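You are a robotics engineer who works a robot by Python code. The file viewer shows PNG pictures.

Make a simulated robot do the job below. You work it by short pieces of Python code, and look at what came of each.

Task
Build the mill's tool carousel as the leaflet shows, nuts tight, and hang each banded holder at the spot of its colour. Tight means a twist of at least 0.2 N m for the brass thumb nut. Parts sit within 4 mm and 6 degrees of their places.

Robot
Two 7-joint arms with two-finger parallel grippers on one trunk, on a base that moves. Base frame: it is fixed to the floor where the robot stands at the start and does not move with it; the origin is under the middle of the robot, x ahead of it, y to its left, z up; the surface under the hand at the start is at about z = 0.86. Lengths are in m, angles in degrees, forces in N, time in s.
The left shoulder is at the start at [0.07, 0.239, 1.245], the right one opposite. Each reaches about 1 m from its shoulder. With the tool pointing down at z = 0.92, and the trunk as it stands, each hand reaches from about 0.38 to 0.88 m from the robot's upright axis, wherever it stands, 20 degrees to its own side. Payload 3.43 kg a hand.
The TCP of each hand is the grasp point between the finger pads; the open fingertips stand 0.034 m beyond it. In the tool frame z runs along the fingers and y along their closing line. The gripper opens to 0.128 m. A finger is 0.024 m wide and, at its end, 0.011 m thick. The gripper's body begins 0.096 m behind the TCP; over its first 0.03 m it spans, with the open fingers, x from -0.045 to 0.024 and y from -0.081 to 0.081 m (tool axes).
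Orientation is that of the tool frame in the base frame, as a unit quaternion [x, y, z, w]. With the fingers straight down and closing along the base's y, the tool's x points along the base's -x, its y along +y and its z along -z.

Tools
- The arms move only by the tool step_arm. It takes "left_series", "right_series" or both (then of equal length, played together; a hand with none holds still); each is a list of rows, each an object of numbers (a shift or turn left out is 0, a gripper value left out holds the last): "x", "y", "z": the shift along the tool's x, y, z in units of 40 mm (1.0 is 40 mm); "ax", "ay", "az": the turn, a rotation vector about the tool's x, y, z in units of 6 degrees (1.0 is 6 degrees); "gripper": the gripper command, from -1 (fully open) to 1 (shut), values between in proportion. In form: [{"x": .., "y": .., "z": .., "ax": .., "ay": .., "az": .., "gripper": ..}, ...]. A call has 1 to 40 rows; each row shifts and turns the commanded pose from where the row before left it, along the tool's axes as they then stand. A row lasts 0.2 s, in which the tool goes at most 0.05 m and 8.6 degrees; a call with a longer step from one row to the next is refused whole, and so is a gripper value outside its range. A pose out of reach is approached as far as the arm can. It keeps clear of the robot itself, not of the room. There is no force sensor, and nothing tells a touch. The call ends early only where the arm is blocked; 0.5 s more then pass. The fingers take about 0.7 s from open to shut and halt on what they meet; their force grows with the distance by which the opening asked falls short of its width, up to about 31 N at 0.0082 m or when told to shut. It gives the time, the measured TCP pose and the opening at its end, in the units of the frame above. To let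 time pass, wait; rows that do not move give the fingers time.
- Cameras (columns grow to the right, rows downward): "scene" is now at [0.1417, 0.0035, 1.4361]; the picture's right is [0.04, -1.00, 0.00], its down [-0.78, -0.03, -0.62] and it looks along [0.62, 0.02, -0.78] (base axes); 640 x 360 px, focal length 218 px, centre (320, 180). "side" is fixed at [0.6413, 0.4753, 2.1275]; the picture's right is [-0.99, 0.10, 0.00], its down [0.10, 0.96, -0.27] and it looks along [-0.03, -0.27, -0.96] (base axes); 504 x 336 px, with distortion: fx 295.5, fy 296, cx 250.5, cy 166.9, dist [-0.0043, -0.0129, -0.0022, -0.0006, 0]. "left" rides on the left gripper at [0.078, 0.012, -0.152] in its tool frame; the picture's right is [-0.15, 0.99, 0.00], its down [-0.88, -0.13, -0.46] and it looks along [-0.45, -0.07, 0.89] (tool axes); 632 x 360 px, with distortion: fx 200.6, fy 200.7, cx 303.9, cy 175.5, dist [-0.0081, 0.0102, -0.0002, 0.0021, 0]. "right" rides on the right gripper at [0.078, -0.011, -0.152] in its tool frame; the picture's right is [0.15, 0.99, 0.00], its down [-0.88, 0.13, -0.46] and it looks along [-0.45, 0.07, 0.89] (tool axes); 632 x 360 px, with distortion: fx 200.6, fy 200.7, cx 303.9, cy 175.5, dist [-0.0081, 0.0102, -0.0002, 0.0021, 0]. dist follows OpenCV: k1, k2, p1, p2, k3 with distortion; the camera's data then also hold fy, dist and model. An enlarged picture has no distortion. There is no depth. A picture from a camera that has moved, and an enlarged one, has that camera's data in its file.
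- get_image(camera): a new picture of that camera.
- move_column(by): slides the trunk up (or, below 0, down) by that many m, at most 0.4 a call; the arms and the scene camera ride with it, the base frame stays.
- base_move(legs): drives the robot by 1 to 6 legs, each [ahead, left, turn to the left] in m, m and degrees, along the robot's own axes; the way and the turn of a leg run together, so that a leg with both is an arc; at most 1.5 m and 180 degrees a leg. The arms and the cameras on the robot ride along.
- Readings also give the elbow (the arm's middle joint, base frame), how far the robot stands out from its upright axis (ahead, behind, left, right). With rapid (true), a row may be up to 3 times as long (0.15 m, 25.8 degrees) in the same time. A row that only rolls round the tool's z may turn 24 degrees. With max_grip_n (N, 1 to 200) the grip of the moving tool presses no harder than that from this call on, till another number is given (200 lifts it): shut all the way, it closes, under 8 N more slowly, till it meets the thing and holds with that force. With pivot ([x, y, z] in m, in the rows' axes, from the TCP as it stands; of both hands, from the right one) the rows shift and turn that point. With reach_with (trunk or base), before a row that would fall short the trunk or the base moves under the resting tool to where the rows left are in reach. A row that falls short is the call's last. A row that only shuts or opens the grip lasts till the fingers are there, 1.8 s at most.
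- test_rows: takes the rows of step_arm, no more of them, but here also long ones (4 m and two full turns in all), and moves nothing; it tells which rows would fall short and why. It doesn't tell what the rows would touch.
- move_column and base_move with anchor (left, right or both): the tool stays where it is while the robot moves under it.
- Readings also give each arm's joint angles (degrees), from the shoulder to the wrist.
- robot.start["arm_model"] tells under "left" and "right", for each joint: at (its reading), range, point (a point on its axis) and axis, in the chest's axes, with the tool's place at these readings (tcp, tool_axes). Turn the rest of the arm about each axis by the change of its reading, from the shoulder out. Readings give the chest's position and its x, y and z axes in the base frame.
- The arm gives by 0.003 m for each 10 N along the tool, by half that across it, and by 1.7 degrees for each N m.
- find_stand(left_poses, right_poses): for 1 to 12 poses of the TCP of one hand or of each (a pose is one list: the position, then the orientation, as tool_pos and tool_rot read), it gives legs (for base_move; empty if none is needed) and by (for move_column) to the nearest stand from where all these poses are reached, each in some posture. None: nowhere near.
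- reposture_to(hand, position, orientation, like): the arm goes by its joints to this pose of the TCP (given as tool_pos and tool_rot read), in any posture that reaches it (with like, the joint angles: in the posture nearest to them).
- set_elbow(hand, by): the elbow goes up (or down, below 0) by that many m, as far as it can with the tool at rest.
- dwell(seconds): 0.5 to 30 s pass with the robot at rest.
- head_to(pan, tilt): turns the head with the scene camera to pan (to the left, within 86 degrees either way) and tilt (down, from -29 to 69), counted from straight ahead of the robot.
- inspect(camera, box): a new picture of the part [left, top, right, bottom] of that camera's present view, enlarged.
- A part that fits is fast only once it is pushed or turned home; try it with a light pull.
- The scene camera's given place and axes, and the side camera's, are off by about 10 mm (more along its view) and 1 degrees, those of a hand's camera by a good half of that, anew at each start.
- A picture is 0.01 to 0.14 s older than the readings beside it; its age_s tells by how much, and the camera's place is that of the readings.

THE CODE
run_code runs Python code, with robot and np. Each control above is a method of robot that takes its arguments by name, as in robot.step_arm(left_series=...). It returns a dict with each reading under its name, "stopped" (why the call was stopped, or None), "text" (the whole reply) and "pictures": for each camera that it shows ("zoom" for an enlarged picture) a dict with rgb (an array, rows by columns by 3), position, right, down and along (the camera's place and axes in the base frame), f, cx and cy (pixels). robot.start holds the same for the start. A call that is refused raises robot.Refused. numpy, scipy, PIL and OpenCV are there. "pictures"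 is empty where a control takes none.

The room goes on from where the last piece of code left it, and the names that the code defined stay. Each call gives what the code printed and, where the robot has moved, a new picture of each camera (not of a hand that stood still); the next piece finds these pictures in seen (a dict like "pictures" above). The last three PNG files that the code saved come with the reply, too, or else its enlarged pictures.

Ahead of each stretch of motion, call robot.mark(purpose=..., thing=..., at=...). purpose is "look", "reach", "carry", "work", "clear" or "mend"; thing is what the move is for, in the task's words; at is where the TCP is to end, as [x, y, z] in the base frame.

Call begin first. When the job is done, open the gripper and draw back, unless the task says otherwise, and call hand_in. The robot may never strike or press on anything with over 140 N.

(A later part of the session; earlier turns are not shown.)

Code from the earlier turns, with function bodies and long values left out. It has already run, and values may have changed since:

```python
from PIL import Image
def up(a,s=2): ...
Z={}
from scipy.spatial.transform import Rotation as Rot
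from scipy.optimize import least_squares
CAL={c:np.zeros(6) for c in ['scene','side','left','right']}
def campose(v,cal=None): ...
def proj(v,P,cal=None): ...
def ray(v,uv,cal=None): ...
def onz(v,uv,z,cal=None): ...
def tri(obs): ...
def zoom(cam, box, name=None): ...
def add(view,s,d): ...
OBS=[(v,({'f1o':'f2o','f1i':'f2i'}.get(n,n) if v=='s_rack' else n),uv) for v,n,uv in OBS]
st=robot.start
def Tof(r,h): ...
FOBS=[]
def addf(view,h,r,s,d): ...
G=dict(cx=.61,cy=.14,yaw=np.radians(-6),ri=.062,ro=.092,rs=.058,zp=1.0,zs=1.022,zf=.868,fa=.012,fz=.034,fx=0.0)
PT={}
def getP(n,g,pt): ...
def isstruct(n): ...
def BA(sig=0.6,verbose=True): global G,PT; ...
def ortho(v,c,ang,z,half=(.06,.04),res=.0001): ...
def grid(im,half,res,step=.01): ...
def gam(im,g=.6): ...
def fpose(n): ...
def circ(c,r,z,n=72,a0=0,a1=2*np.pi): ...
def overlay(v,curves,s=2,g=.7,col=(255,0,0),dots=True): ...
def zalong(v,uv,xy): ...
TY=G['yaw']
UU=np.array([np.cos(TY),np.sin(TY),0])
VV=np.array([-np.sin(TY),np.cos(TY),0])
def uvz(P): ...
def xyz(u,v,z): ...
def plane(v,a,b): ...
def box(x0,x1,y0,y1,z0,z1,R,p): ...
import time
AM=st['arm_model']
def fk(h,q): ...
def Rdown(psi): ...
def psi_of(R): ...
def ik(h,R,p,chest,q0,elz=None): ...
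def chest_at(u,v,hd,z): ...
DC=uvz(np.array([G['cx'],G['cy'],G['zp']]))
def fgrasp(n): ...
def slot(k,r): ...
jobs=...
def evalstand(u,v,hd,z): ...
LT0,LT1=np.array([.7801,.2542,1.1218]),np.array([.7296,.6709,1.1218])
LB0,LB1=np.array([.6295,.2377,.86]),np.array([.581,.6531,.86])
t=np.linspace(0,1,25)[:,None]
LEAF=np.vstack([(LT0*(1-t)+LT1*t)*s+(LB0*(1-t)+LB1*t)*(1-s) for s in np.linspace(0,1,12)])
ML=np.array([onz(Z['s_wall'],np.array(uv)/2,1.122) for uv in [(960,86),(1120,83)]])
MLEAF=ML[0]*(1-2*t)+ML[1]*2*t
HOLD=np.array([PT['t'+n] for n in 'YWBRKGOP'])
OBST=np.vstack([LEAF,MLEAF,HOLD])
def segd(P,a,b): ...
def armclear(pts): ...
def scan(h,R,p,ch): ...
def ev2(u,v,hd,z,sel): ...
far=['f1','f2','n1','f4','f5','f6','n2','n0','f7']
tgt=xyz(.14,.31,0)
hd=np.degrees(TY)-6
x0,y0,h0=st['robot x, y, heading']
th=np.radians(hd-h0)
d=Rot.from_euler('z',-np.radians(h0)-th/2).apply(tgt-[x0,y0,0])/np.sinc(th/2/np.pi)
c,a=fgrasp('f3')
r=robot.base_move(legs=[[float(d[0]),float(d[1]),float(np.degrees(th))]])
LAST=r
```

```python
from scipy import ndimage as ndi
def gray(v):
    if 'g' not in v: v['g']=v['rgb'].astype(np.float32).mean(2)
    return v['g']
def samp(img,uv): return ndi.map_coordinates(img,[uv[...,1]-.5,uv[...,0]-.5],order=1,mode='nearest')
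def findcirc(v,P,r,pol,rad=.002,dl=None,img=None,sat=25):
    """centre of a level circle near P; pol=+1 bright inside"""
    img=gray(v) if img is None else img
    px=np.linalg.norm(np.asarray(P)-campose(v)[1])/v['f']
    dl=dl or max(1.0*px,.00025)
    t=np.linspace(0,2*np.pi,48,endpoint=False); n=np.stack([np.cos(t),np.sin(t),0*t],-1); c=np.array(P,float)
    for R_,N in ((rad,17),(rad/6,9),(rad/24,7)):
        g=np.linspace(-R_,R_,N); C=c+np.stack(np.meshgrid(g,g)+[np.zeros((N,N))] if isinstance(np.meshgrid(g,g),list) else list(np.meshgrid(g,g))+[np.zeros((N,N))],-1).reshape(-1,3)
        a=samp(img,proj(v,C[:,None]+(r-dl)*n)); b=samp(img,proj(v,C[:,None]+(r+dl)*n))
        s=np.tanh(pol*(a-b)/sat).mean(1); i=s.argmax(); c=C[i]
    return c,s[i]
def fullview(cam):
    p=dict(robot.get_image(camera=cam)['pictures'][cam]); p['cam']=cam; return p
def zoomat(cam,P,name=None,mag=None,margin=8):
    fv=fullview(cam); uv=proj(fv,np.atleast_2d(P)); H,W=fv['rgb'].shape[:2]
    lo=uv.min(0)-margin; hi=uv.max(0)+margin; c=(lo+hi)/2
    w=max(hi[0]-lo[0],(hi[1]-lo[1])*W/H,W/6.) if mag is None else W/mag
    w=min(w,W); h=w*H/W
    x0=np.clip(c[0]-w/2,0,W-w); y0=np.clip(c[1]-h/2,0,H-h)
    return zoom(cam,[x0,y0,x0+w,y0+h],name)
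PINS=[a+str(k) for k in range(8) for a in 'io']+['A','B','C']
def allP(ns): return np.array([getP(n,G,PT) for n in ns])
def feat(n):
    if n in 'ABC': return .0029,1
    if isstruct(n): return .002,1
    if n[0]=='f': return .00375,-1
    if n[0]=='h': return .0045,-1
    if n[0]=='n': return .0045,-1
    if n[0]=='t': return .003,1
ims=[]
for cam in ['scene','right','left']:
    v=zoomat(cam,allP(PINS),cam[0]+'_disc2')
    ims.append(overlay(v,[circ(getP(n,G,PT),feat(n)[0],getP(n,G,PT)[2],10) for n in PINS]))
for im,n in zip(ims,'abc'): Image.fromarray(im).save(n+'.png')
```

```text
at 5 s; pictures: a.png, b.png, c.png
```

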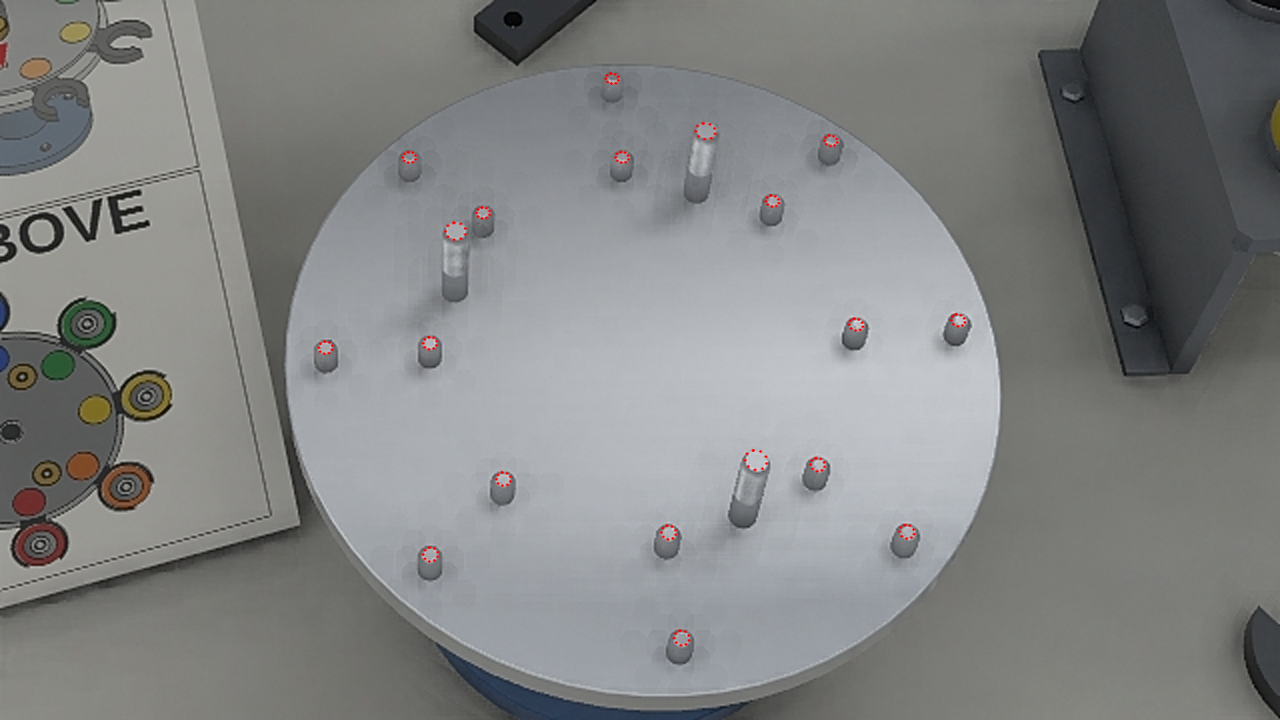

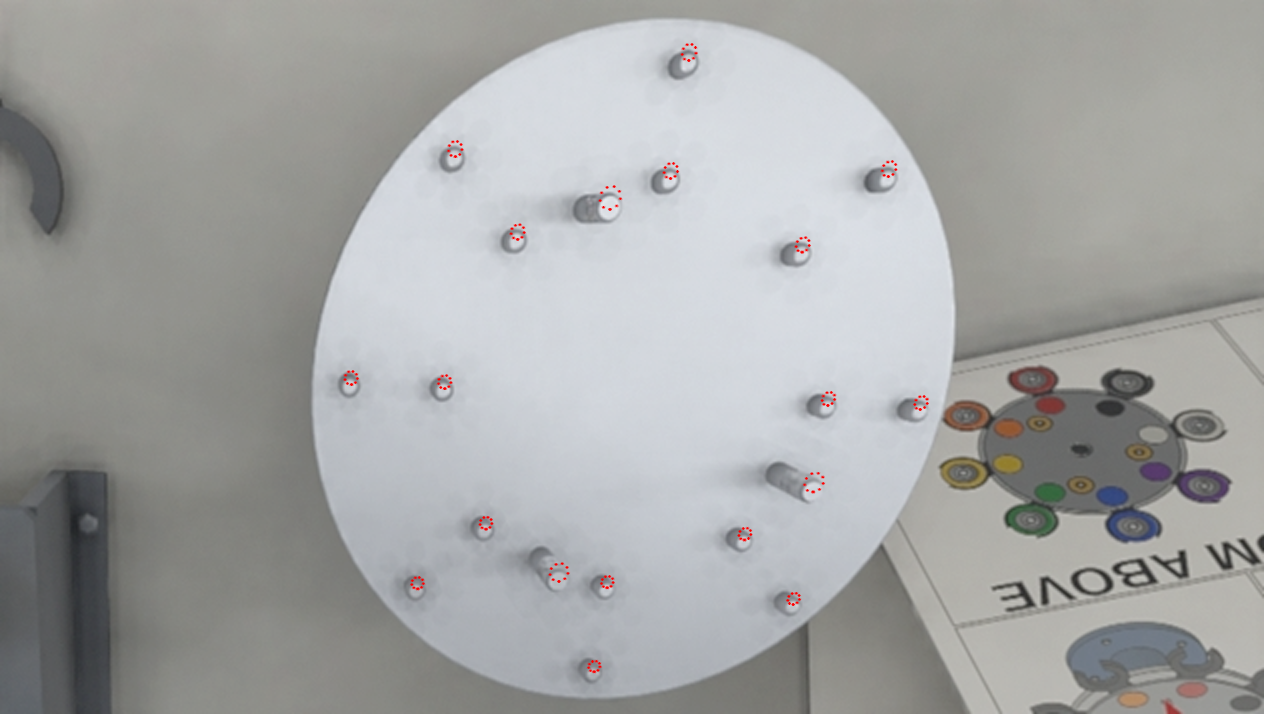

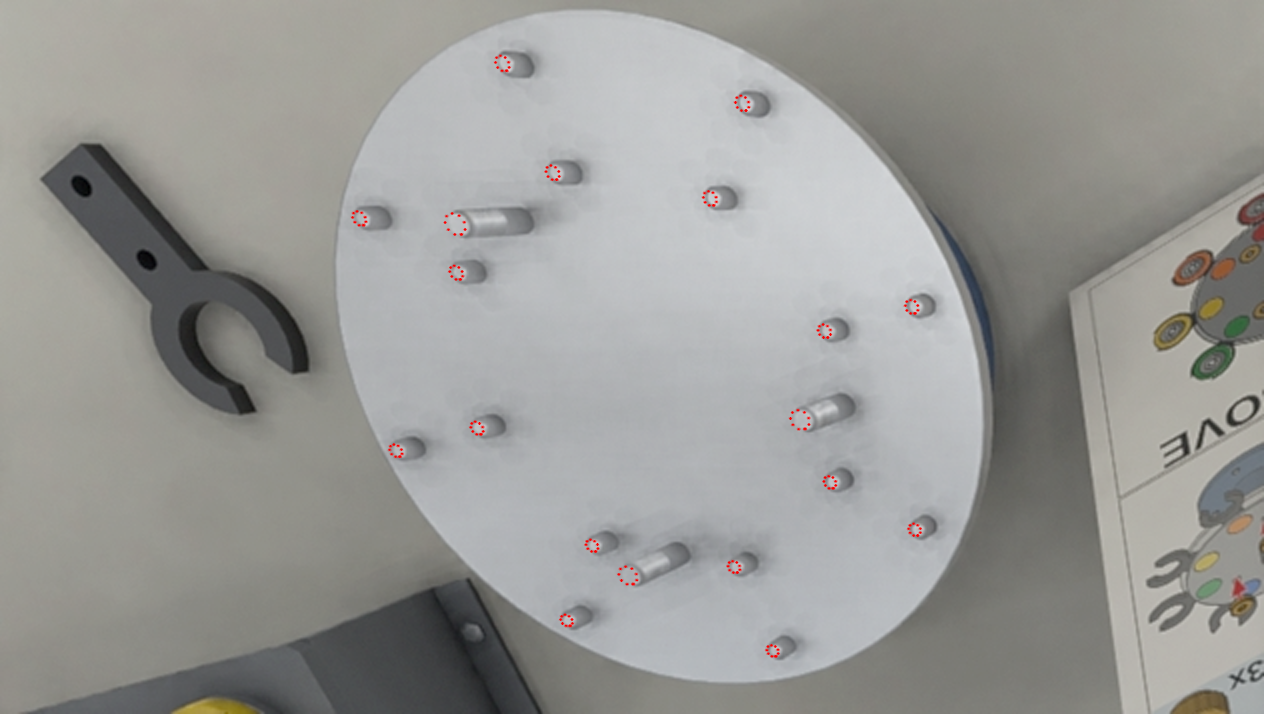

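```python
ADJ={}
def skey(v): return (v['cam'],)+tuple(np.round(v['position'],4))+tuple(np.round(v['along'],4))
def autoadd(name,ns,rad=.003,thr=.3,show=False):
    v=Z[name]; H,W=v['rgb'].shape[:2]; got=[]
    for n in ns:
        P=getP(n,G,PT); uv=proj(v,P)
        if not(8<uv[0]<W-8 and 8<uv[1]<H-8): continue
        r,pol=feat(n); c,s=findcirc(v,P,r,pol,rad,sat=12 if n[0]=='f' else 25)
        if s>thr: got.append((n,c,s,c-P))
    for n,c,s,d in got: OBS.append((name,n,proj(v,c)))
    print(name,' '.join('%s(%.1f,%.1f|%.2f)'%(n,d[0]*1e3,d[1]*1e3,s) for n,c,s,d in got))
    return got
SP,SR=.0004,np.radians(.08)
def BA(sig=0.4,verbose=True):
    global G,PT
    names=sorted(set(o[1] for o in OBS if not isstruct(o[1])))
    gk=list(G); cams=list(CAL)
    byv={}
    for v,n,uv in OBS: byv.setdefault(v,[]).append((n,uv))
    sk=sorted(set(skey(Z[v]) for v in byv if Z[v]['cam']!='side'))
    x0=np.concatenate([np.concatenate([CAL[c] for c in cams]),[G[k] for k in gk],np.concatenate([PT[n] for n in names]),np.concatenate([ADJ.get(k,np.zeros(6)) for k in sk])])
    o1=24+len(gk); o2=o1+3*len(names); alln=PINS+names; idx={n:i for i,n in enumerate(alln)}
    # flatten
    rows=[]
    for v,l in byv.items():
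        V=Z[v]; R=np.array([V['right'],V['down'],V['along']]).T; U,_,Vt=np.linalg.svd(R); R=U@Vt
        for n,uv in l: rows.append((R,V['position'],cams.index(V['cam']),sk.index(skey(V)) if V['cam']!='side' else len(sk),idx[n],V['f'],V['cx'],V['cy'],uv,v))
    R0=np.array([r[0] for r in rows]);p0=np.array([r[1] for r in rows]);ci=np.array([r[2] for r in rows]);si=np.array([r[3] for r in rows]);pi=np.array([r[4] for r in rows])
    ff=np.array([r[5] for r in rows]);cc=np.array([r[6:8] for r in rows]);UV=np.array([r[8] for r in rows]);vn=np.array([r[9] for r in rows])
    FV=[dict((k,w) for k,w in Z[f[0]].items() if k!='adj') for f in FOBS]
    def unpack(x):
        return {c:x[6*i:6*i+6] for i,c in enumerate(cams)},dict(zip(gk,x[24:o1])),dict(zip(names,x[o1:o2].reshape(-1,3))),x[o2:].reshape(-1,6)
    def res(x,det=False):
        cal,g,pt,adj=unpack(x); out=[]
        P=np.array([getP(n,g,pt) for n in alln]); C=x[:24].reshape(4,6); A=np.vstack([adj,np.zeros(6)])
        Rc=Rot.from_rotvec(C[:,:3]).as_matrix(); Ra=Rot.from_rotvec(A[:,:3]).as_matrix()
        p=p0+np.einsum('nij,nj->ni',R0,C[ci,3:])+A[si,3:]; R=Ra[si]@R0@Rc[ci]
        q=np.einsum('ni,nij->nj',P[pi]-p,R); e=ff[:,None]*q[:,:2]/q[:,2:]+cc-UV
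        out.append(e.ravel()/sig); ef=[]
        for V,(view,Rh,ph,w,sx,sy,uv) in zip(FV,FOBS):
            ef.append(proj(V,ph+Rh@np.array([g['fx']+sx*g['fa'],sy*w/2,g['fz']]),cal)-uv)
        out.append(np.ravel(ef)/1.0)
        if det: return {**{v:e[vn==v] for v in byv},'fing':np.array(ef)}
        out.append((adj[:,:3]/SR).ravel()); out.append((adj[:,3:]/SP).ravel())
        for c in cams:
            s=1 if c in('scene','side') else .6
            out.append(cal[c][:3]/(np.radians(.7)*s)); out.append(cal[c][3:]/(.007*s))
        out.append([(g['fz']-.034)/.001,g['fx']/.0005])
        for n in names:
            if n[0]=='f' and n[1].isdigit():
                out.append([(pt[n][2]-g['zf'])/.0001])
                if n[2]=='o' and n[:2]+'i' in pt: out.append([(np.linalg.norm(pt[n]-pt[n[:2]+'i'])-(g['ro']-g['ri']))/.0001])
        for grp in (['hRO','hPW','hGB'],[n for n in names if n[0]=='t'],[n for n in names if n[0]=='n']):
            zz=np.array([pt[n][2] for n in grp]); out.append((zz-zz.mean())/.0001)
        return np.concatenate(out)
    s=least_squares(res,x0,x_scale=.001,loss='soft_l1',f_scale=1.5,max_nfev=25)
    cal,G,pt,adj=unpack(s.x); PT.update(pt); CAL.update(cal); ADJ.update(dict(zip(sk,adj)))
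    for v in Z.values():
        if skey(v) in ADJ: v['adj']=ADJ[skey(v)]
    sd=np.sqrt(np.diag(np.linalg.pinv(s.jac.T@s.jac)))
    if verbose:
        for i,c in enumerate(cams): print(c,np.degrees(CAL[c][:3]).round(2),(CAL[c][3:]*1000).round(2),'sd',np.degrees(sd[6*i:6*i+3]).round(2),(sd[6*i+3:6*i+6]*1000).round(2))
        print(' '.join('%s=%.4f(%.1f)'%(k,G[k],sd[24+i]*1e3) for i,k in enumerate(gk)))
        print(' '.join('%s:%.2f'%(k,np.sqrt(np.mean(np.square(e)))) for k,e in res(s.x,True).items()))
        for k,a in list(zip(sk,adj))[:]: 
            if verbose>1: print(k[:4],np.degrees(a[:3]).round(2),(a[3:]*1e3).round(2))
for k in ['s_disc2','r_disc2','l_disc2']: autoadd(k,PINS,rad=.0035)
FH=lambda *ks:[f'f{k}{s}' for k in ks for s in 'io']
for cam,nm,ns in [('scene','s2a',FH(2,3)),('scene','s2b',FH(0)+['hRO','hPW','hGB']),('scene','s2c',FH(7)+['n0']),
                  ('right','r2a',FH(2,3)),('right','r2b',FH(0)+['hRO']),('right','r2c',FH(7)+['n0']),('right','r2d',['n2']),
                  ('left','l2a',FH(4,5,6)),('left','l2b',FH(0)+['hRO','hPW','hGB']),('left','l2c',['n0']),('left','l2d',FH(1)+['n1'])]:
    zoomat(cam,allP(ns),nm); autoadd(nm,ns,rad=.004)
```

```text
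s_disc2 i0(-0.2,-0.3|0.92) o0(-0.4,-0.3|0.73) i1(-0.1,-0.1|0.96) o1(-0.1,-0.1|0.90) i2(-0.2,0.1|0.99) o2(-0.2,0.1|0.98) i3(-0.5,0.1|0.99) o3(-0.3,0.2|0.99) i4(-0.4,0.1|0.99) o4(-0.4,0.0|0.96) i5(-0.6,-0.1|0.98) o5(-0.5,-0.2|0.98) i6(-0.4,-0.3|0.98) o6(-0.5,-0.4|0.98) i7(-0.3,-0.4|0.97) o7(-0.3,-0.6|0.91) A(0.1,-0.4|0.89) B(0.1,-0.1|0.96) C(-0.3,-0.1|0.83)
r_disc2 i0(2.7,-0.3|0.97) o0(2.7,-0.3|0.93) i1(2.8,-0.4|0.98) o1(2.6,-0.1|0.96) i2(2.7,-0.4|0.98) o2(2.7,-0.4|0.97) i3(2.7,-0.4|0.99) o3(2.8,-0.5|0.99) i4(2.6,-0.3|1.00) o4(2.7,-0.3|1.00) i5(2.5,-0.4|1.00) o5(2.5,-0.4|1.00) i6(2.5,-0.6|0.99) o6(2.5,-0.6|0.99) i7(2.6,-0.4|0.97) o7(2.7,-0.6|0.94) A(2.7,-0.3|0.89) B(2.6,-0.5|0.84) C(2.5,-0.4|0.98)
l_disc2 i0(0.5,1.4|0.96) o0(0.3,1.5|0.95) i1(0.5,1.4|0.98) o1(0.4,1.4|0.98) i2(0.5,1.5|0.98) o2(0.6,1.6|0.99) i3(0.6,1.5|0.99) o3(0.7,1.5|0.99) i4(0.6,1.5|0.97) o4(0.6,1.5|0.96) i5(0.6,1.5|0.92) o5(0.6,1.5|0.95) i6(0.4,1.3|0.96) o6(0.5,1.4|0.95) i7(0.4,1.4|0.94) o7(0.3,1.3|0.94) A(0.5,1.1|0.65) B(0.5,1.2|0.84) C(0.5,1.2|0.83)
s2a f2i(-0.7,-0.7|0.95) f2o(-0.9,-0.7|0.96) f3i(-0.8,-0.3|0.97) f3o(-0.8,-0.4|0.97)
s2b f0i(-1.0,-0.2|0.99) f0o(-1.1,-0.1|0.98) hRO(-0.9,-1.1|0.99) hPW(-1.2,-1.0|0.99) hGB(-1.5,-1.2|1.00)
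s2c f7i(0.0,0.5|1.00) f7o(0.0,0.1|1.00) n0(-0.2,0.2|0.99)
r2a f2i(4.6,-1.8|0.92) f2o(4.6,-1.8|0.87) f3i(3.7,-0.7|0.71) f3o(3.9,-0.9|0.73)
r2b f0i(2.6,-1.2|0.97) f0o(2.6,-1.1|0.96) hRO(1.9,-2.2|1.00)
r2c f7i(4.1,-4.1|1.00) f7o(4.0,-3.9|1.00) n0(3.4,-2.2|1.00)
r2d n2(2.8,-2.2|0.78)
l2a f4i(0.9,1.2|0.80) f4o(0.2,1.1|0.76) f5i(-0.2,1.7|0.69) f5o(-0.8,2.1|0.79) f6i(0.6,1.1|0.92) f6o(0.3,1.0|0.88)
l2b f0i(0.9,1.8|1.00) f0o(0.8,2.1|1.00) hRO(0.5,1.9|0.99) hPW(0.6,2.4|0.99) hGB(0.8,1.7|1.00)
l2c n0(0.2,1.1|0.99)
l2d f1i(0.1,2.0|0.98) f1o(0.4,1.9|0.98) n1(-0.3,1.7|0.91)
at 5 s; pictures: 061_zoom.png, 063_zoom.png, 065_zoom.png
```

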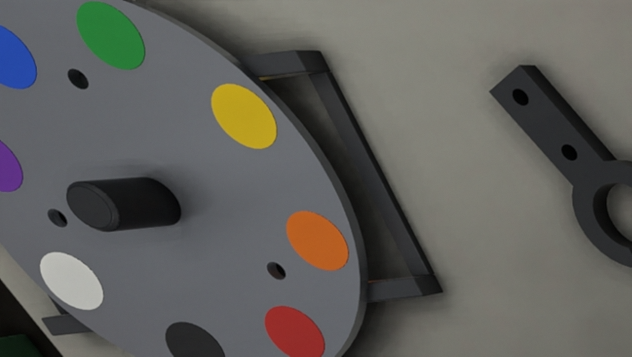

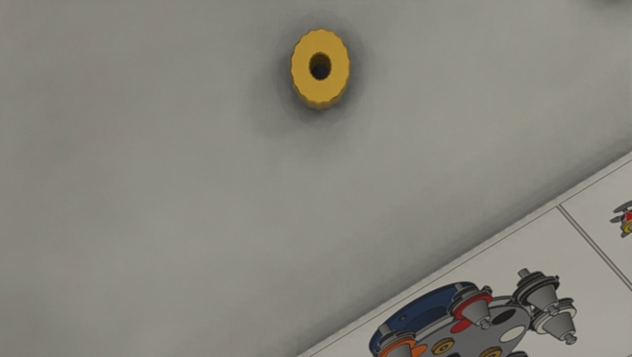

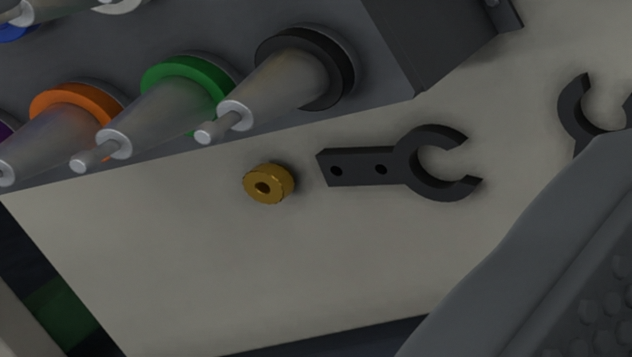

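```python
t0=time.time(); BA(verbose=2); print(time.time()-t0)
for n,P in PT.items(): print(n,uvz(P).round(4),end='; ')
```

```text
scene [-0.89  0.21 -0.82] [ 13.11  -4.09 -21.36] sd [0.07 0.08 0.08] [0.71 0.94 1.05]
side [0.15 0.01 0.19] [ 2.4  -0.76  5.3 ] sd [0.06 0.07 0.07] [1.5  1.23 1.44]
left [ 0.1  -0.48 -0.68] [-0.29 -2.58 -1.46] sd [0.07 0.07 0.08] [0.35 0.68 1.  ]
right [-0.06 -0.12  0.13] [2.08 4.33 1.93] sd [0.1  0.08 0.08] [0.36 0.72 0.99]
cx=0.6092(0.6) cy=0.1333(0.4) yaw=-0.1225(1.2) ri=0.0619(0.1) ro=0.0919(0.1) rs=0.0580(0.1) zp=0.9954(1.2) zs=1.0197(1.2) zf=0.8669(1.3) fa=0.0113(0.2) fz=0.0341(1.0) fx=-0.0002(0.5)
s_disc:0.25 l_disc:0.37 r_disc:0.41 d_2:0.21 s_cov:0.21 r_cov:0.28 d_1:0.21 s_rack:0.21 l_L:0.14 l_far:0.28 l_R:0.22 d_3:0.25 s_L:0.12 r_fing:0.25 s_disc2:0.17 r_disc2:0.20 l_disc2:0.16 s2a:0.10 s2b:0.25 s2c:0.22 r2a:0.24 r2b:0.16 r2c:0.08 r2d:0.13 l2a:0.19 l2b:0.18 l2c:0.12 l2d:0.07 fing:0.81
('left', np.float64(0.4347), np.float64(0.2253), np.float64(1.4283)) [ 0.04 -0.03  0.02] [0.11 0.18 0.29]
('left', np.float64(0.651), np.float64(0.4125), np.float64(1.5282)) [-0.04 -0.01  0.01] [0.07 0.05 0.24]
('right', np.float64(0.4183), np.float64(-0.1757), np.float64(1.3349)) [-0.12 -0.09 -0.03] [ 0.17  0.27 -0.17]
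('right', np.float64(0.5463), np.float64(0.0249), np.float64(1.4349)) [0.06 0.17 0.04] [-0.38 -0.6  -0.41]
('scene', np.float64(0.1417), np.float64(0.0035), np.float64(1.4361)) [-0.02  0.01 -0.02] [-0.04 -0.04  0.17]
('scene', np.float64(0.3154), np.float64(0.2612), np.float64(1.534)) [ 0.01 -0.01  0.03] [ 0.03  0.   -0.13]
4.159164190292358
f0i [ 0.4704 -0.0411  0.8669]; f0o [ 0.4992 -0.0327  0.8669]; f1i [ 0.8481 -0.1448  0.8669]; f1o [ 0.8539 -0.1153  0.8669]; f2i [0.9053 0.0056 0.867 ]; f2o [0.8806 0.0227 0.867 ]; f3i [0.8055 0.2261 0.8669]; f3o [0.8256 0.2039 0.867 ]; f4i [0.9162 0.3881 0.8669]; f4o [0.9112 0.3585 0.867 ]; f5i [0.9225 0.4811 0.867 ]; f5o [0.8927 0.4775 0.8669]; f6i [0.8342 0.6565 0.8669]; f6o [0.8443 0.6283 0.8669]; f7i [0.4196 0.7287 0.8669]; f7o [0.4236 0.699  0.8669]; hGB [ 0.411  -0.2471  0.8757]; hPW [ 0.463  -0.3108  0.8757]; hRO [ 0.5136 -0.2162  0.8757]; knob [ 0.4683 -0.2531  0.9052]; n0 [0.4503 0.5212 0.8735]; n1 [ 0.8457 -0.1926  0.8735]; n2 [0.9156 0.735  0.8735]; tB [ 0.6757 -0.1777  1.0337]; tG [ 0.752  -0.1072  1.0338]; tK [ 0.7515 -0.0376  1.0338]; tO [ 0.7515 -0.177   1.0338]; tP [ 0.7517 -0.2469  1.0338]; tR [ 0.6762 -0.2467  1.0338]; tW [ 0.6754 -0.1073  1.0337]; tY [ 0.6753 -0.0376  1.0338];
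at 5 s; pictures: none, as the robot has not moved
```

```python
CMD={h:Tof(LAST,h) for h in ('left','right')}; WID={'left':.128,'right':.128}
def gval(w): return float(np.clip(1-2*w/.128,-1,1))
def state(h):
    R,p=CMD[h]; return uvz(p),psi_of(R)
def blend(pts,rad):
    pts=[np.array(p,float) for p in pts]; out=[pts[0][None]]; t=np.linspace(0,1,40)[1:,None]; cur=pts[0]
    for i in range(1,len(pts)-1):
        a,b,c=pts[i-1],pts[i],pts[i+1]; l1=np.linalg.norm((b-a)[:3]); l2=np.linalg.norm((c-b)[:3]); r_=rad[i-1] if np.ndim(rad) else rad
        s=b+(a-b)*min(r_/max(l1,1e-9),1 if i==1 else .5); e=b+(c-b)*min(r_/max(l2,1e-9),1 if i==len(pts)-2 else .5)
        out.append(cur+(s-cur)*t); out.append((1-t)**2*s+2*t*(1-t)*b+t*t*e); cur=e
    out.append(cur+(pts[-1]-cur)*t); return np.vstack(out)
def plan(h,wps,rad=.05,vmax=.04,wmax=8.,acc=.014,w=None,wspan=(0,.6),Rend=None,vend=None):
    """wps: (u,v,z,psi) in the table frame; psi continuous from the present one"""
    R0,p0=CMD[h]; s0,a0=state(h); a0+=360*np.round((PSI[h]-a0)/360)
    D=blend([np.r_[s0,a0]]+[np.array(x,float) for x in wps],rad)
    d=np.diff(D,axis=0); ds=np.maximum(np.linalg.norm(d[:,:3],axis=1),np.abs(d[:,3])*vmax/wmax); S=np.r_[0,np.cumsum(ds)]; L=max(S[-1],1e-6)
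    ss=np.linspace(0,L,400); sm=(ss[1:]+ss[:-1])/2
    vel=np.minimum(vmax,np.minimum(np.sqrt(2*acc*sm),np.sqrt(2*(vend or acc)*(L-sm)))); T=np.r_[0,np.cumsum(np.diff(ss)/vel)]; n=int(np.ceil(T[-1]))
    si=np.interp(np.arange(1,n+1)*T[-1]/n,T,ss); X=np.stack([np.interp(si,S,D[:,k]) for k in range(4)],1)
    e0=Rot.from_matrix(Rdown(a0).T@R0).as_rotvec(); e1=np.zeros(3) if Rend is None else np.array(Rend)
    poses=[]
    for x,s in zip(X,si):
        f=s/L; ww=None
        if w is not None: ww=WID[h]+(w-WID[h])*np.clip((f-wspan[0])/(wspan[1]-wspan[0]),0,1)
        poses.append((Rdown(x[3])@Rot.from_rotvec(e0*(1-f)+e1*f).as_matrix(),xyz(*x[:3]),ww,x[3]))
    return poses
def torows(h,poses):
    R,p=CMD[h]; rows=[]
    for Rn,pn,w,_ in poses:
        d=R.T@(pn-p)/.04; a=np.degrees(Rot.from_matrix(R.T@Rn).as_rotvec())/6
        row=dict(zip(['x','y','z','ax','ay','az'],[round(float(x),5) for x in np.r_[d,a]]))
        if w is not None: row['gripper']=round(gval(w),4)
        rows.append(row); R,p=Rn,pn
    return rows
def report(h,r=None):
    r=r or LAST; R,p=Tof(r,h); Rc,pc=CMD[h]
    print(h,'t=%.1f'%r['clock'],'uvz',uvz(p).round(4),'psi %.2f'%psi_of(R),'meas-cmd mm',(uvz(p-pc)*1e3).round(1),'deg',np.degrees(uvz(Rot.from_matrix(R@Rc.T).as_rotvec())).round(2),'w',r[h+'_gripper_width'],'elb',uvz(np.array(r[h+'_elbow'])).round(3),'q',r[h+'_joint angles'],'chest z',r['chest position'][2],'STOP: '+str(r['stopped']) if r['stopped'] else '')
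def run(P,quiet=False,**kw):
    """P: {hand: poses}"""
    global LAST
    n=max(len(v) for v in P.values()); P={h:v+[v[-1]]*(n-len(v)) for h,v in P.items()}
    for i in range(0,n,40):
        r=robot.step_arm(**{h+'_series':torows(h,v[i:i+40]) for h,v in P.items()},**kw); LAST=r
        for h,v in P.items():
            e=v[i:i+40]; CMD[h]=(e[-1][0],e[-1][1]); PSI[h]=e[-1][3]
            ws=[x[2] for x in e if x[2] is not None]
            if ws: WID[h]=ws[-1]
        if r['stopped']:
            print('STOPPED',r['stopped']); break
    if not quiet or r['stopped']:
        for h in P: report(h,r)
    return r
def test(h,poses):
    r=robot.test_rows(**{h+'_series':torows(h,poses)[:40]}); print(len(poses),r['text'])
def mark(p,thing,x): robot.mark(purpose=p,thing=thing,at=[round(float(a),4) for a in xyz(*x[:3])])
PSI={h:psi_of(CMD[h][0])%360 for h in CMD}; print(PSI)
c,a=fgrasp('f3'); a+=180
P=plan('right',[(c[0],c[1],1.12,a),(c[0],c[1],.945,a)],rad=.10,w=.05)
test('right',P)
for x in P: print(uvz(x[1]).round(3),round(x[3],1),round(x[2],3))
```

```text
{'left': np.float64(174.11115917460606), 'right': np.float64(174.11115917460606)}
14 every row is in reach
[0.622 0.1   1.278] 172.9 0.126
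[0.638 0.109 1.265] 169.6 0.119
[0.662 0.124 1.245] 164.5 0.109
[0.69  0.14  1.223] 158.7 0.097
[0.717 0.156 1.2  ] 152.9 0.086
[0.745 0.173 1.178] 147.1 0.074
[0.771 0.188 1.153] 141.7 0.063
[0.792 0.201 1.122] 137.2 0.052
[0.806 0.209 1.087] 134.2 0.05
[0.814 0.214 1.049] 132.5 0.05
[0.816 0.215 1.01 ] 132.2 0.05
[0.816 0.215 0.975] 132.2 0.05
[0.816 0.215 0.953] 132.2 0.05
[0.816 0.215 0.945] 132.2 0.05
at 5 s; pictures: scene, side
```

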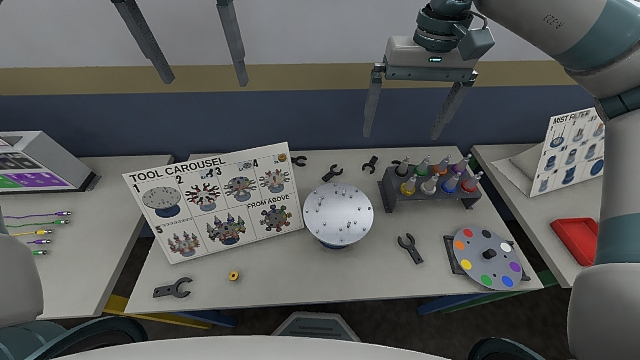

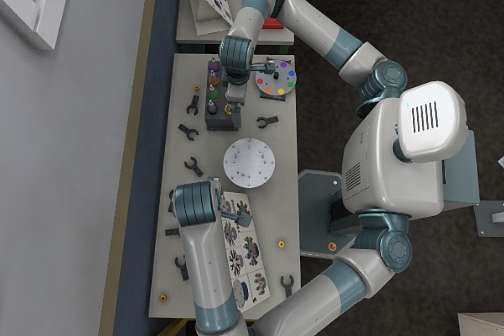

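```python
mark('reach','fork',(c[0],c[1],.893))
r=run({'right':P})
```

```text
right t=8.8 uvz [0.8139 0.2134 0.9494] psi 132.41 meas-cmd mm [-1.7 -1.6  4.4] deg [-0.15 -0.07  0.22] w 0.0496 elb [ 0.592 -0.037  1.254] q [78.9, 12.2, -95.7, 71.7, -98.2, 78.9, -77.3] chest z 1.341
at 9 s; pictures: scene, right, side
```

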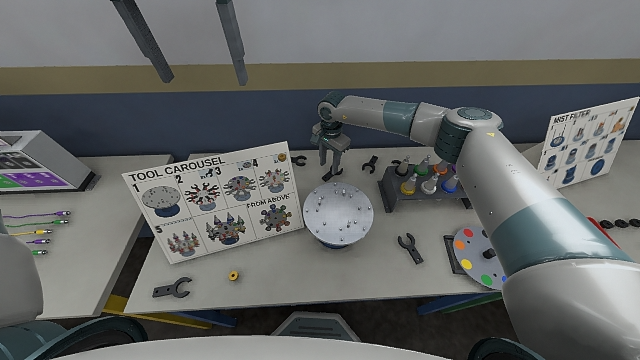

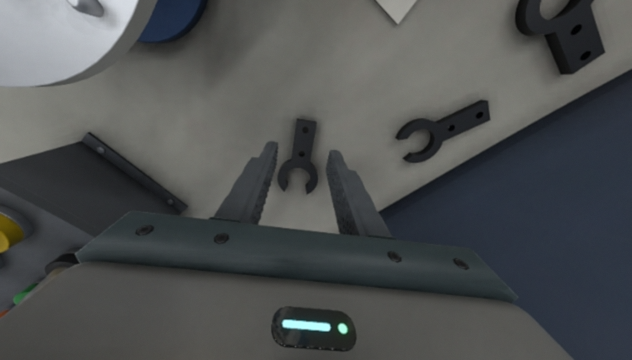

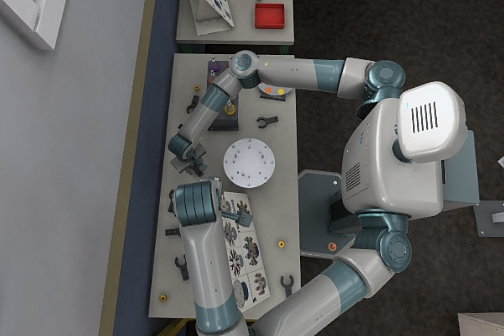

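```python
r2=robot.get_image(camera='right'); print(r2.keys()); print(r2['text'])
zoomat('right',allP(FH(3)),'r3a',mag=4.5); autoadd('r3a',FH(3))
zoomat('right',allP(FH(4)),'r3b'); autoadd('r3b',FH(4))
zoomat('right',allP(FH(5)),'r3c'); autoadd('r3c',FH(5))
zoomat('right',allP(['o0']),'r3d'); 
def fingpts(h,r=None):
    r=r or LAST; R,p=Tof(r,h); w=r[h+'_gripper_width']
    return np.array([p+R@[G['fx']+sx*G['fa'],sy*w/2,G['fz']] for sy in(-1,1) for sx in (1,-1)])
Image.fromarray(overlay(Z['r3a'],[circ(PT[n],.00375,PT[n][2],16) for n in FH(3)]+[fingpts('right')])).save('a.png')
zoomat('scene',fingpts('right'),'s3a'); Image.fromarray(overlay(Z['s3a'],[fingpts('right')])).save('b.png')
```

```text
dict_keys(['stopped', 'text', 'taken', 'pictures'])
taken
r3a f3i(0.1,-1.6|0.66) f3o(0.1,-1.8|0.81)
r3b f4i(0.9,-0.9|0.89) f4o(0.5,-0.9|0.87)
r3c f5i(0.2,-0.7|0.92) f5o(0.2,-0.7|0.94)
at 9 s; pictures: a.png, b.png
```

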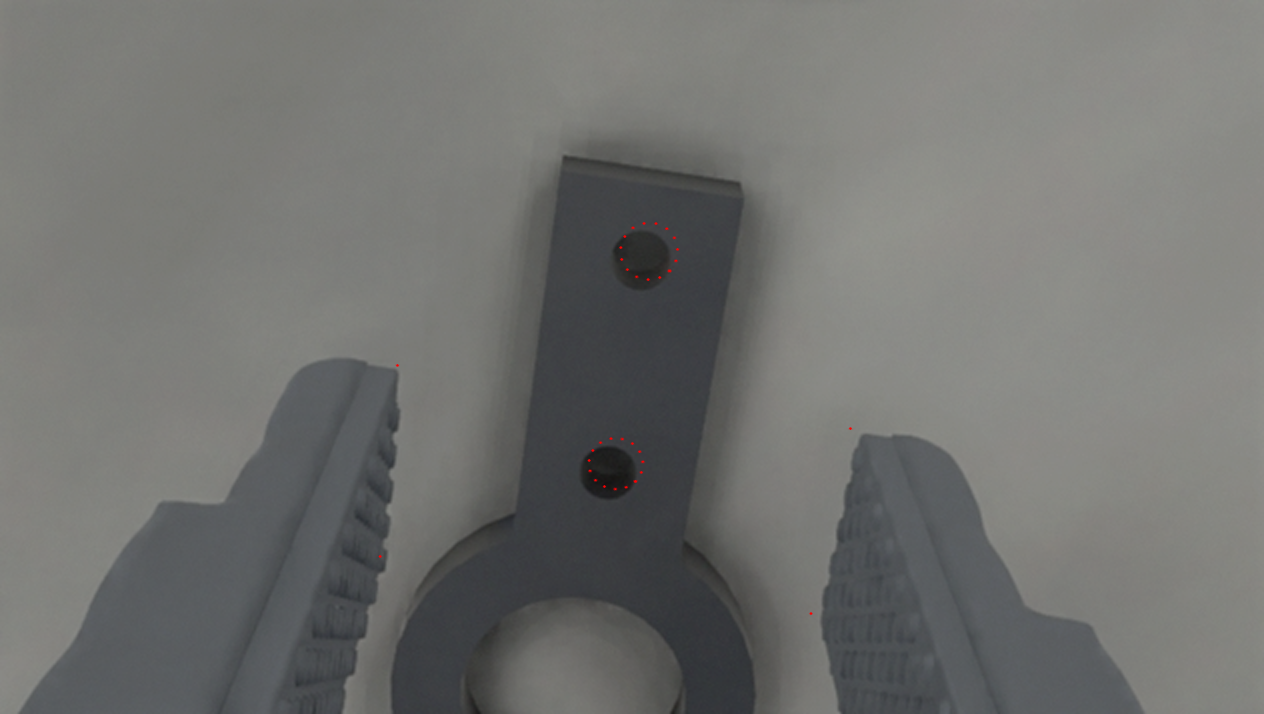

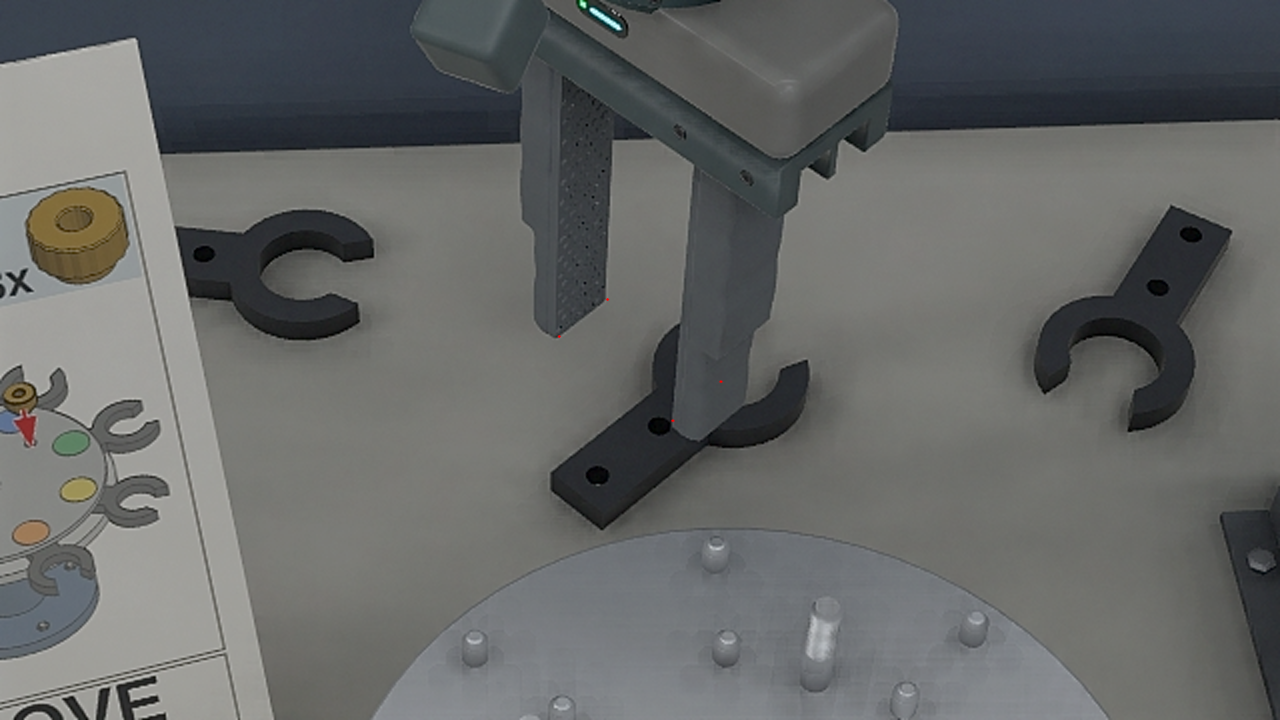

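```python
print(LAST['pictures']['right']['position'],Z['r3a']['position'])
addf('r3a','right',LAST,2,{(1,-1):(398,370),(1,1):(861,434)})
addf('s3a','right',LAST,2,{(1,1):(557,337),(-1,1):(606,300),(1,-1):(672,422)})
autoadd('s3a',FH(2,3)+['f4o','o0','i0','o1','o7','i7','A'])
G['fw']=.0005
import inspect as _i
SP,SR=.0004,np.radians(.08)
def BA(sig=0.4,verbose=True):
    global G,PT
    names=sorted(set(o[1] for o in OBS if not isstruct(o[1])))
    gk=list(G); cams=list(CAL)
    byv={}
    for v,n,uv in OBS: byv.setdefault(v,[]).append((n,uv))
    sk=sorted(set(skey(Z[v]) for v in byv if Z[v]['cam']!='side'))
    x0=np.concatenate([np.concatenate([CAL[c] for c in cams]),[G[k] for k in gk],np.concatenate([PT[n] for n in names]),np.concatenate([ADJ.get(k,np.zeros(6)) for k in sk])])
    o1=24+len(gk); o2=o1+3*len(names); alln=PINS+names; idx={n:i for i,n in enumerate(alln)}
    rows=[]
    for v,l in byv.items():
        V=Z[v]; R=np.array([V['right'],V['down'],V['along']]).T; U,_,Vt=np.linalg.svd(R); R=U@Vt
        for n,uv in l: rows.append((R,V['position'],cams.index(V['cam']),sk.index(skey(V)) if V['cam']!='side' else len(sk),idx[n],V['f'],V['cx'],V['cy'],uv,v))
    R0=np.array([r[0] for r in rows]);p0=np.array([r[1] for r in rows]);ci=np.array([r[2] for r in rows]);si=np.array([r[3] for r in rows]);pi=np.array([r[4] for r in rows])
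    ff=np.array([r[5] for r in rows]);cc=np.array([r[6:8] for r in rows]);UV=np.array([r[8] for r in rows]);vn=np.array([r[9] for r in rows])
    FV=[dict((k,w) for k,w in Z[f[0]].items() if k!='adj') for f in FOBS]
    def unpack(x):
        return {c:x[6*i:6*i+6] for i,c in enumerate(cams)},dict(zip(gk,x[24:o1])),dict(zip(names,x[o1:o2].reshape(-1,3))),x[o2:].reshape(-1,6)
    def res(x,det=False):
        cal,g,pt,adj=unpack(x); out=[]
        P=np.array([getP(n,g,pt) for n in alln]); C=x[:24].reshape(4,6); A=np.vstack([adj,np.zeros(6)])
        Rc=Rot.from_rotvec(C[:,:3]).as_matrix(); Ra=Rot.from_rotvec(A[:,:3]).as_matrix()
        p=p0+np.einsum('nij,nj->ni',R0,C[ci,3:])+A[si,3:]; R=Ra[si]@R0@Rc[ci]
        q=np.einsum('ni,nij->nj',P[pi]-p,R); e=ff[:,None]*q[:,:2]/q[:,2:]+cc-UV
        out.append(e.ravel()/sig); ef=[]
        for V,(view,Rh,ph,w,sx,sy,uv) in zip(FV,FOBS):
            ef.append(proj(V,ph+Rh@np.array([g['fx']+sx*g['fa'],sy*(w/2+g['fw']),g['fz']]),cal)-uv)
        out.append(np.ravel(ef)/1.0)
        if det: return {**{v:e[vn==v] for v in byv},'fing':np.array(ef)}
        out.append((adj[:,:3]/SR).ravel()); out.append((adj[:,3:]/SP).ravel())
        for c in cams:
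            s=1 if c in('scene','side') else .6
            out.append(cal[c][:3]/(np.radians(.7)*s)); out.append(cal[c][3:]/(.007*s))
        out.append([(g['fz']-.034)/.0005,g['fx']/.0003,g['fw']/.001])
        for n in names:
            if n[0]=='f' and n[1].isdigit():
                out.append([(pt[n][2]-g['zf'])/.0001])
                if n[2]=='o' and n[:2]+'i' in pt: out.append([(np.linalg.norm(pt[n]-pt[n[:2]+'i'])-(g['ro']-g['ri']))/.0001])
        for grp in (['hRO','hPW','hGB'],[n for n in names if n[0]=='t'],[n for n in names if n[0]=='n']):
            zz=np.array([pt[n][2] for n in grp]); out.append((zz-zz.mean())/.0001)
        return np.concatenate(out)
    s=least_squares(res,x0,x_scale=.001,loss='soft_l1',f_scale=1.5,max_nfev=20)
    cal,G,pt,adj=unpack(s.x); PT.update(pt); CAL.update(cal); ADJ.update(dict(zip(sk,adj)))
    for v in Z.values():
        if skey(v) in ADJ: v['adj']=ADJ[skey(v)]
    sd=np.sqrt(np.diag(np.linalg.pinv(s.jac.T@s.jac)))
    if verbose:
        for i,c in enumerate(cams): print(c,np.degrees(CAL[c][:3]).round(2),(CAL[c][3:]*1000).round(2),'sd',np.degrees(sd[6*i:6*i+3]).round(2),(sd[6*i+3:6*i+6]*1000).round(2))
        print(' '.join('%s=%.4f(%.1f)'%(k,G[k],sd[24+i]*1e3) for i,k in enumerate(gk)))
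        print(' '.join('%s:%.2f'%(k,np.sqrt(np.mean(np.square(e)))) for k,e in res(s.x,True).items() if np.sqrt(np.mean(np.square(e)))>.35))
        for k,a in list(zip(sk,adj))[:]: 
            if verbose>1: print(k[0],np.array(k[1:4]),np.degrees(a[:3]).round(2),(a[3:]*1e3).round(2))
BA(verbose=2)
print(fgrasp('f3'))
```

```text
Traceback (most recent call last):
  File "code23", line 2, in <module>
    print(LAST['pictures']['right']['position'],Z['r3a']['position'])
          ~~~~~~~~~~~~~~~~^^^^^^^^^
KeyError: 'right'
at 9 s; pictures: none, as the robot has not moved
```

```python
R,p=Tof(LAST,'right'); print(R.T@(Z['r3a']['position']-p), seen['right']['position'],Z['r3a']['position'])
R,p=Tof(st,'right'); print(R.T@(st['pictures']['right']['position']-p))
addf('r3a','right',LAST,2,{(1,-1):(398,370),(1,1):(861,434)})
addf('s3a','right',LAST,2,{(1,1):(557,337),(-1,1):(606,300),(1,-1):(672,422)})
autoadd('s3a',FH(2,3)+['f4o','o0','i0','o1','o7','i7','A'])
G['fw']=.0005
SP,SR=.0004,np.radians(.08)
def BA(sig=0.4,verbose=True):
    global G,PT
    names=sorted(set(o[1] for o in OBS if not isstruct(o[1])))
    gk=list(G); cams=list(CAL)
    byv={}
    for v,n,uv in OBS: byv.setdefault(v,[]).append((n,uv))
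    sk=sorted(set(skey(Z[v]) for v in byv if Z[v]['cam']!='side'))
    x0=np.concatenate([np.concatenate([CAL[c] for c in cams]),[G[k] for k in gk],np.concatenate([PT[n] for n in names]),np.concatenate([ADJ.get(k,np.zeros(6)) for k in sk])])
    o1=24+len(gk); o2=o1+3*len(names); alln=PINS+names; idx={n:i for i,n in enumerate(alln)}
    rows=[]
    for v,l in byv.items():
        V=Z[v]; R=np.array([V['right'],V['down'],V['along']]).T; U,_,Vt=np.linalg.svd(R); R=U@Vt
        for n,uv in l: rows.append((R,V['position'],cams.index(V['cam']),sk.index(skey(V)) if V['cam']!='side' else len(sk),idx[n],V['f'],V['cx'],V['cy'],uv,v))
    R0=np.array([r[0] for r in rows]);p0=np.array([r[1] for r in rows]);ci=np.array([r[2] for r in rows]);si=np.array([r[3] for r in rows]);pi=np.array([r[4] for r in rows])
    ff=np.array([r[5] for r in rows]);cc=np.array([r[6:8] for r in rows]);UV=np.array([r[8] for r in rows]);vn=np.array([r[9] for r in rows])
    FV=[dict((k,w) for k,w in Z[f[0]].items() if k!='adj') for f in FOBS]
    def unpack(x):
        return {c:x[6*i:6*i+6] for i,c in enumerate(cams)},dict(zip(gk,x[24:o1])),dict(zip(names,x[o1:o2].reshape(-1,3))),x[o2:].reshape(-1,6)
    def res(x,det=False):
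        cal,g,pt,adj=unpack(x); out=[]
        P=np.array([getP(n,g,pt) for n in alln]); C=x[:24].reshape(4,6); A=np.vstack([adj,np.zeros(6)])
        Rc=Rot.from_rotvec(C[:,:3]).as_matrix(); Ra=Rot.from_rotvec(A[:,:3]).as_matrix()
        p=p0+np.einsum('nij,nj->ni',R0,C[ci,3:])+A[si,3:]; R=Ra[si]@R0@Rc[ci]
        q=np.einsum('ni,nij->nj',P[pi]-p,R); e=ff[:,None]*q[:,:2]/q[:,2:]+cc-UV
        out.append(e.ravel()/sig); ef=[]
        for V,(view,Rh,ph,w,sx,sy,uv) in zip(FV,FOBS):
            ef.append(proj(V,ph+Rh@np.array([g['fx']+sx*g['fa'],sy*(w/2+g['fw']),g['fz']]),cal)-uv)
        out.append(np.ravel(ef)/1.0)
        if det: return {**{v:e[vn==v] for v in byv},'fing':np.array(ef)}
        out.append((adj[:,:3]/SR).ravel()); out.append((adj[:,3:]/SP).ravel())
        for c in cams:
            s=1 if c in('scene','side') else .6
            out.append(cal[c][:3]/(np.radians(.7)*s)); out.append(cal[c][3:]/(.007*s))
        out.append([(g['fz']-.034)/.0005,g['fx']/.0003,g['fw']/.001])
        for n in names:
            if n[0]=='f' and n[1].isdigit():
                out.append([(pt[n][2]-g['zf'])/.0001])
                if n[2]=='o' and n[:2]+'i' in pt: out.append([(np.linalg.norm(pt[n]-pt[n[:2]+'i'])-(g['ro']-g['ri']))/.0001])
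        for grp in (['hRO','hPW','hGB'],[n for n in names if n[0]=='t'],[n for n in names if n[0]=='n']):
            zz=np.array([pt[n][2] for n in grp]); out.append((zz-zz.mean())/.0001)
        return np.concatenate(out)
    s=least_squares(res,x0,x_scale=.001,loss='soft_l1',f_scale=1.5,max_nfev=20)
    cal,G,pt,adj=unpack(s.x); PT.update(pt); CAL.update(cal); ADJ.update(dict(zip(sk,adj)))
    for v in Z.values():
        if skey(v) in ADJ: v['adj']=ADJ[skey(v)]
    sd=np.sqrt(np.diag(np.linalg.pinv(s.jac.T@s.jac)))
    if verbose:
        for i,c in enumerate(cams): print(c,np.degrees(CAL[c][:3]).round(2),(CAL[c][3:]*1000).round(2),'sd',np.degrees(sd[6*i:6*i+3]).round(2),(sd[6*i+3:6*i+6]*1000).round(2))
        print(' '.join('%s=%.4f(%.1f)'%(k,G[k],sd[24+i]*1e3) for i,k in enumerate(gk)))
        print(' '.join('%s:%.2f'%(k,np.sqrt(np.mean(np.square(e)))) for k,e in res(s.x,True).items() if np.sqrt(np.mean(np.square(e)))>.35))
        for k,a in list(zip(sk,adj))[:]: 
            if verbose>1: print(k[0],np.array(k[1:4]),np.degrees(a[:3]).round(2),(a[3:]*1e3).round(2))
BA(verbose=2)
print(fgrasp('f3'))
```

```text
[ 0.0774 -0.0117 -0.1514] [0.7796 0.1682 1.1006] [0.7796 0.1682 1.1006]
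[ 0.0776 -0.0128 -0.1495]
s3a f2i(-0.2,-0.5|0.94) f2o(-0.3,-0.5|0.94) f3i(-0.3,-0.5|0.94) f3o(-0.3,-0.5|0.90) f4o(-0.1,-0.4|0.95) o0(-0.1,-0.4|0.65) i0(-0.1,-0.3|0.87) o1(-0.1,-0.3|0.87) o7(-0.2,-0.5|0.84) i7(-0.3,-0.5|0.83) A(0.2,-0.5|0.47)
scene [-0.89  0.2  -0.82] [ 13.37  -4.26 -22.8 ] sd [0.04 0.05 0.07] [0.66 0.67 1.14]
side [0.16 0.02 0.19] [ 2.9  -1.3   4.33] sd [0.06 0.07 0.06] [1.44 1.21 1.42]
left [ 0.11 -0.46 -0.67] [-0.49 -2.59 -3.05] sd [0.07 0.07 0.07] [0.34 0.45 1.06]
right [-0.01 -0.13  0.14] [1.8  4.15 0.59] sd [0.09 0.07 0.07] [0.31 0.48 1.02]
cx=0.6083(0.5) cy=0.1331(0.3) yaw=-0.1226(1.1) ri=0.0619(0.1) ro=0.0919(0.1) rs=0.0580(0.1) zp=0.9968(1.0) zs=1.0212(1.0) zf=0.8686(1.0) fa=0.0113(0.1) fz=0.0341(0.5) fx=0.0001(0.3) fw=0.0005(0.3)
l_disc:0.37 r_disc:0.43 fing:1.06
left [0.4347 0.2253 1.4283] [ 0.01 -0.03  0.01] [0.08 0.06 0.27]
left [0.651  0.4125 1.5282] [-0.07 -0.   -0.  ] [ 0.04 -0.23  0.2 ]
right [ 0.4183 -0.1757  1.3349] [-0.1  -0.14 -0.02] [0.14 0.37 0.04]
right [0.5463 0.0249 1.4349] [0.06 0.13 0.05] [-0.35 -0.6  -0.16]
right [0.7796 0.1682 1.1006] [ 0.06  0.02 -0.03] [ 0.05  0.34 -0.42]
scene [0.1417 0.0035 1.4361] [-0.01  0.01 -0.03] [-0.06  0.01  0.21]
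scene [0.3152 0.2611 1.5321] [ 0.01 -0.01  0.01] [ 0.01  0.01 -0.12]
scene [0.3154 0.2612 1.534 ] [ 0.   -0.    0.02] [ 0.06 -0.06 -0.04]
(array([0.8145, 0.2146]), np.float64(-47.88259703735803))
at 9 s; pictures: none, as the robot has not moved
```

```python
def camR(v):
    R=np.array([v['right'],v['down'],v['along']]).T; U,_,Vt=np.linalg.svd(R); return U@Vt
r1={'left_tool_pos':[0.7225,0.3846,1.3774],'left_tool_rot':[0.113,0.994,-0.001,-0.002],'right_tool_pos':[0.6237,0.0196,1.2827],'right_tool_rot':[0.113,0.994,-0.001,-0.002]}
lv=fullview('left')
for h,r,v in [('left',st,Z['l_disc']),('left',r1,Z['l_disc2']),('left',LAST,lv),('right',st,Z['r_disc']),('right',r1,Z['r_disc2']),('right',LAST,Z['r3a'])]:
    R,p=Tof(r,h); print(h,p,v['position'],(R.T@(v['position']-p)*1e3).round(1),(R.T@camR(v))[:,2],(R.T@camR(v))[:,0])
print(LAST['text'])
```

```text
left [0.5113 0.2136 1.2772] [0.4347 0.2253 1.4283] [  76.9   11.4 -151. ] [-0.4517 -0.0664  0.8897] [-0.1473  0.9891 -0.001 ]
left [0.7225 0.3846 1.3774] [0.651  0.4125 1.5282] [  76.5   10.8 -150.5] [-0.4509 -0.0648  0.8902] [-0.146   0.9893 -0.002 ]
left [0.7228 0.3839 1.3781] [0.6493 0.4111 1.5295] [  78.     9.5 -151.3] [-0.4508 -0.0647  0.8903] [-0.1438  0.9896 -0.0008]
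right [ 0.4956 -0.1632  1.1852] [ 0.4183 -0.1757  1.3349] [  77.6  -12.8 -149.5] [-0.4499  0.0695  0.8904] [ 0.147   0.9891 -0.003 ]
right [0.6237 0.0196 1.2827] [0.5463 0.0249 1.4349] [  77.2  -12.6 -151.9] [-0.4516  0.0684  0.8896] [ 0.1474  0.9891 -0.0012]
right [0.834  0.1114 0.9494] [0.7796 0.1682 1.1006] [  77.4  -11.7 -151.4] [-0.4499  0.0685  0.8905] [ 0.1475  0.9891 -0.0015]
clock: 8.8
left_tool_pos: [0.7228, 0.3839, 1.3781]
left_tool_rot: [0.114, 0.994, -0.001, -0.001]
left_gripper_width: 0.1278
left_joint angles: [108.1, 40.3, -69.7, 106.5, 114.4, -115.4, 74.3]
left_elbow: [0.671, 0.68, 1.4589]
right_tool_pos: [0.834, 0.1114, 0.9494]
right_tool_rot: [0.459, 0.888, -0.001, 0.001]
right_gripper_width: 0.0496
right_joint angles: [78.9, 12.2, -95.7, 71.7, -98.2, 78.9, -77.3]
right_elbow: [0.5827, -0.1092, 1.254]
right joints allow a turn about the tool's z of: [250.0, -90.0]
trunk travel left (down, up): [-0.823, 0.117]
robot x, y, heading: [0.1708, 0.291, -12.9]
stands out: [0.743, 0.299, 0.575, 0.373]
chest position: [0.181, 0.2879, 1.341]
chest axes: [[0.9746, -0.2239, -0.0046], [0.2239, 0.9746, -0.0008], [0.0047, -0.0002, 1.0]]
head pan, tilt: [2.2, 51.3]
at 9 s; pictures: none, as the robot has not moved
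```

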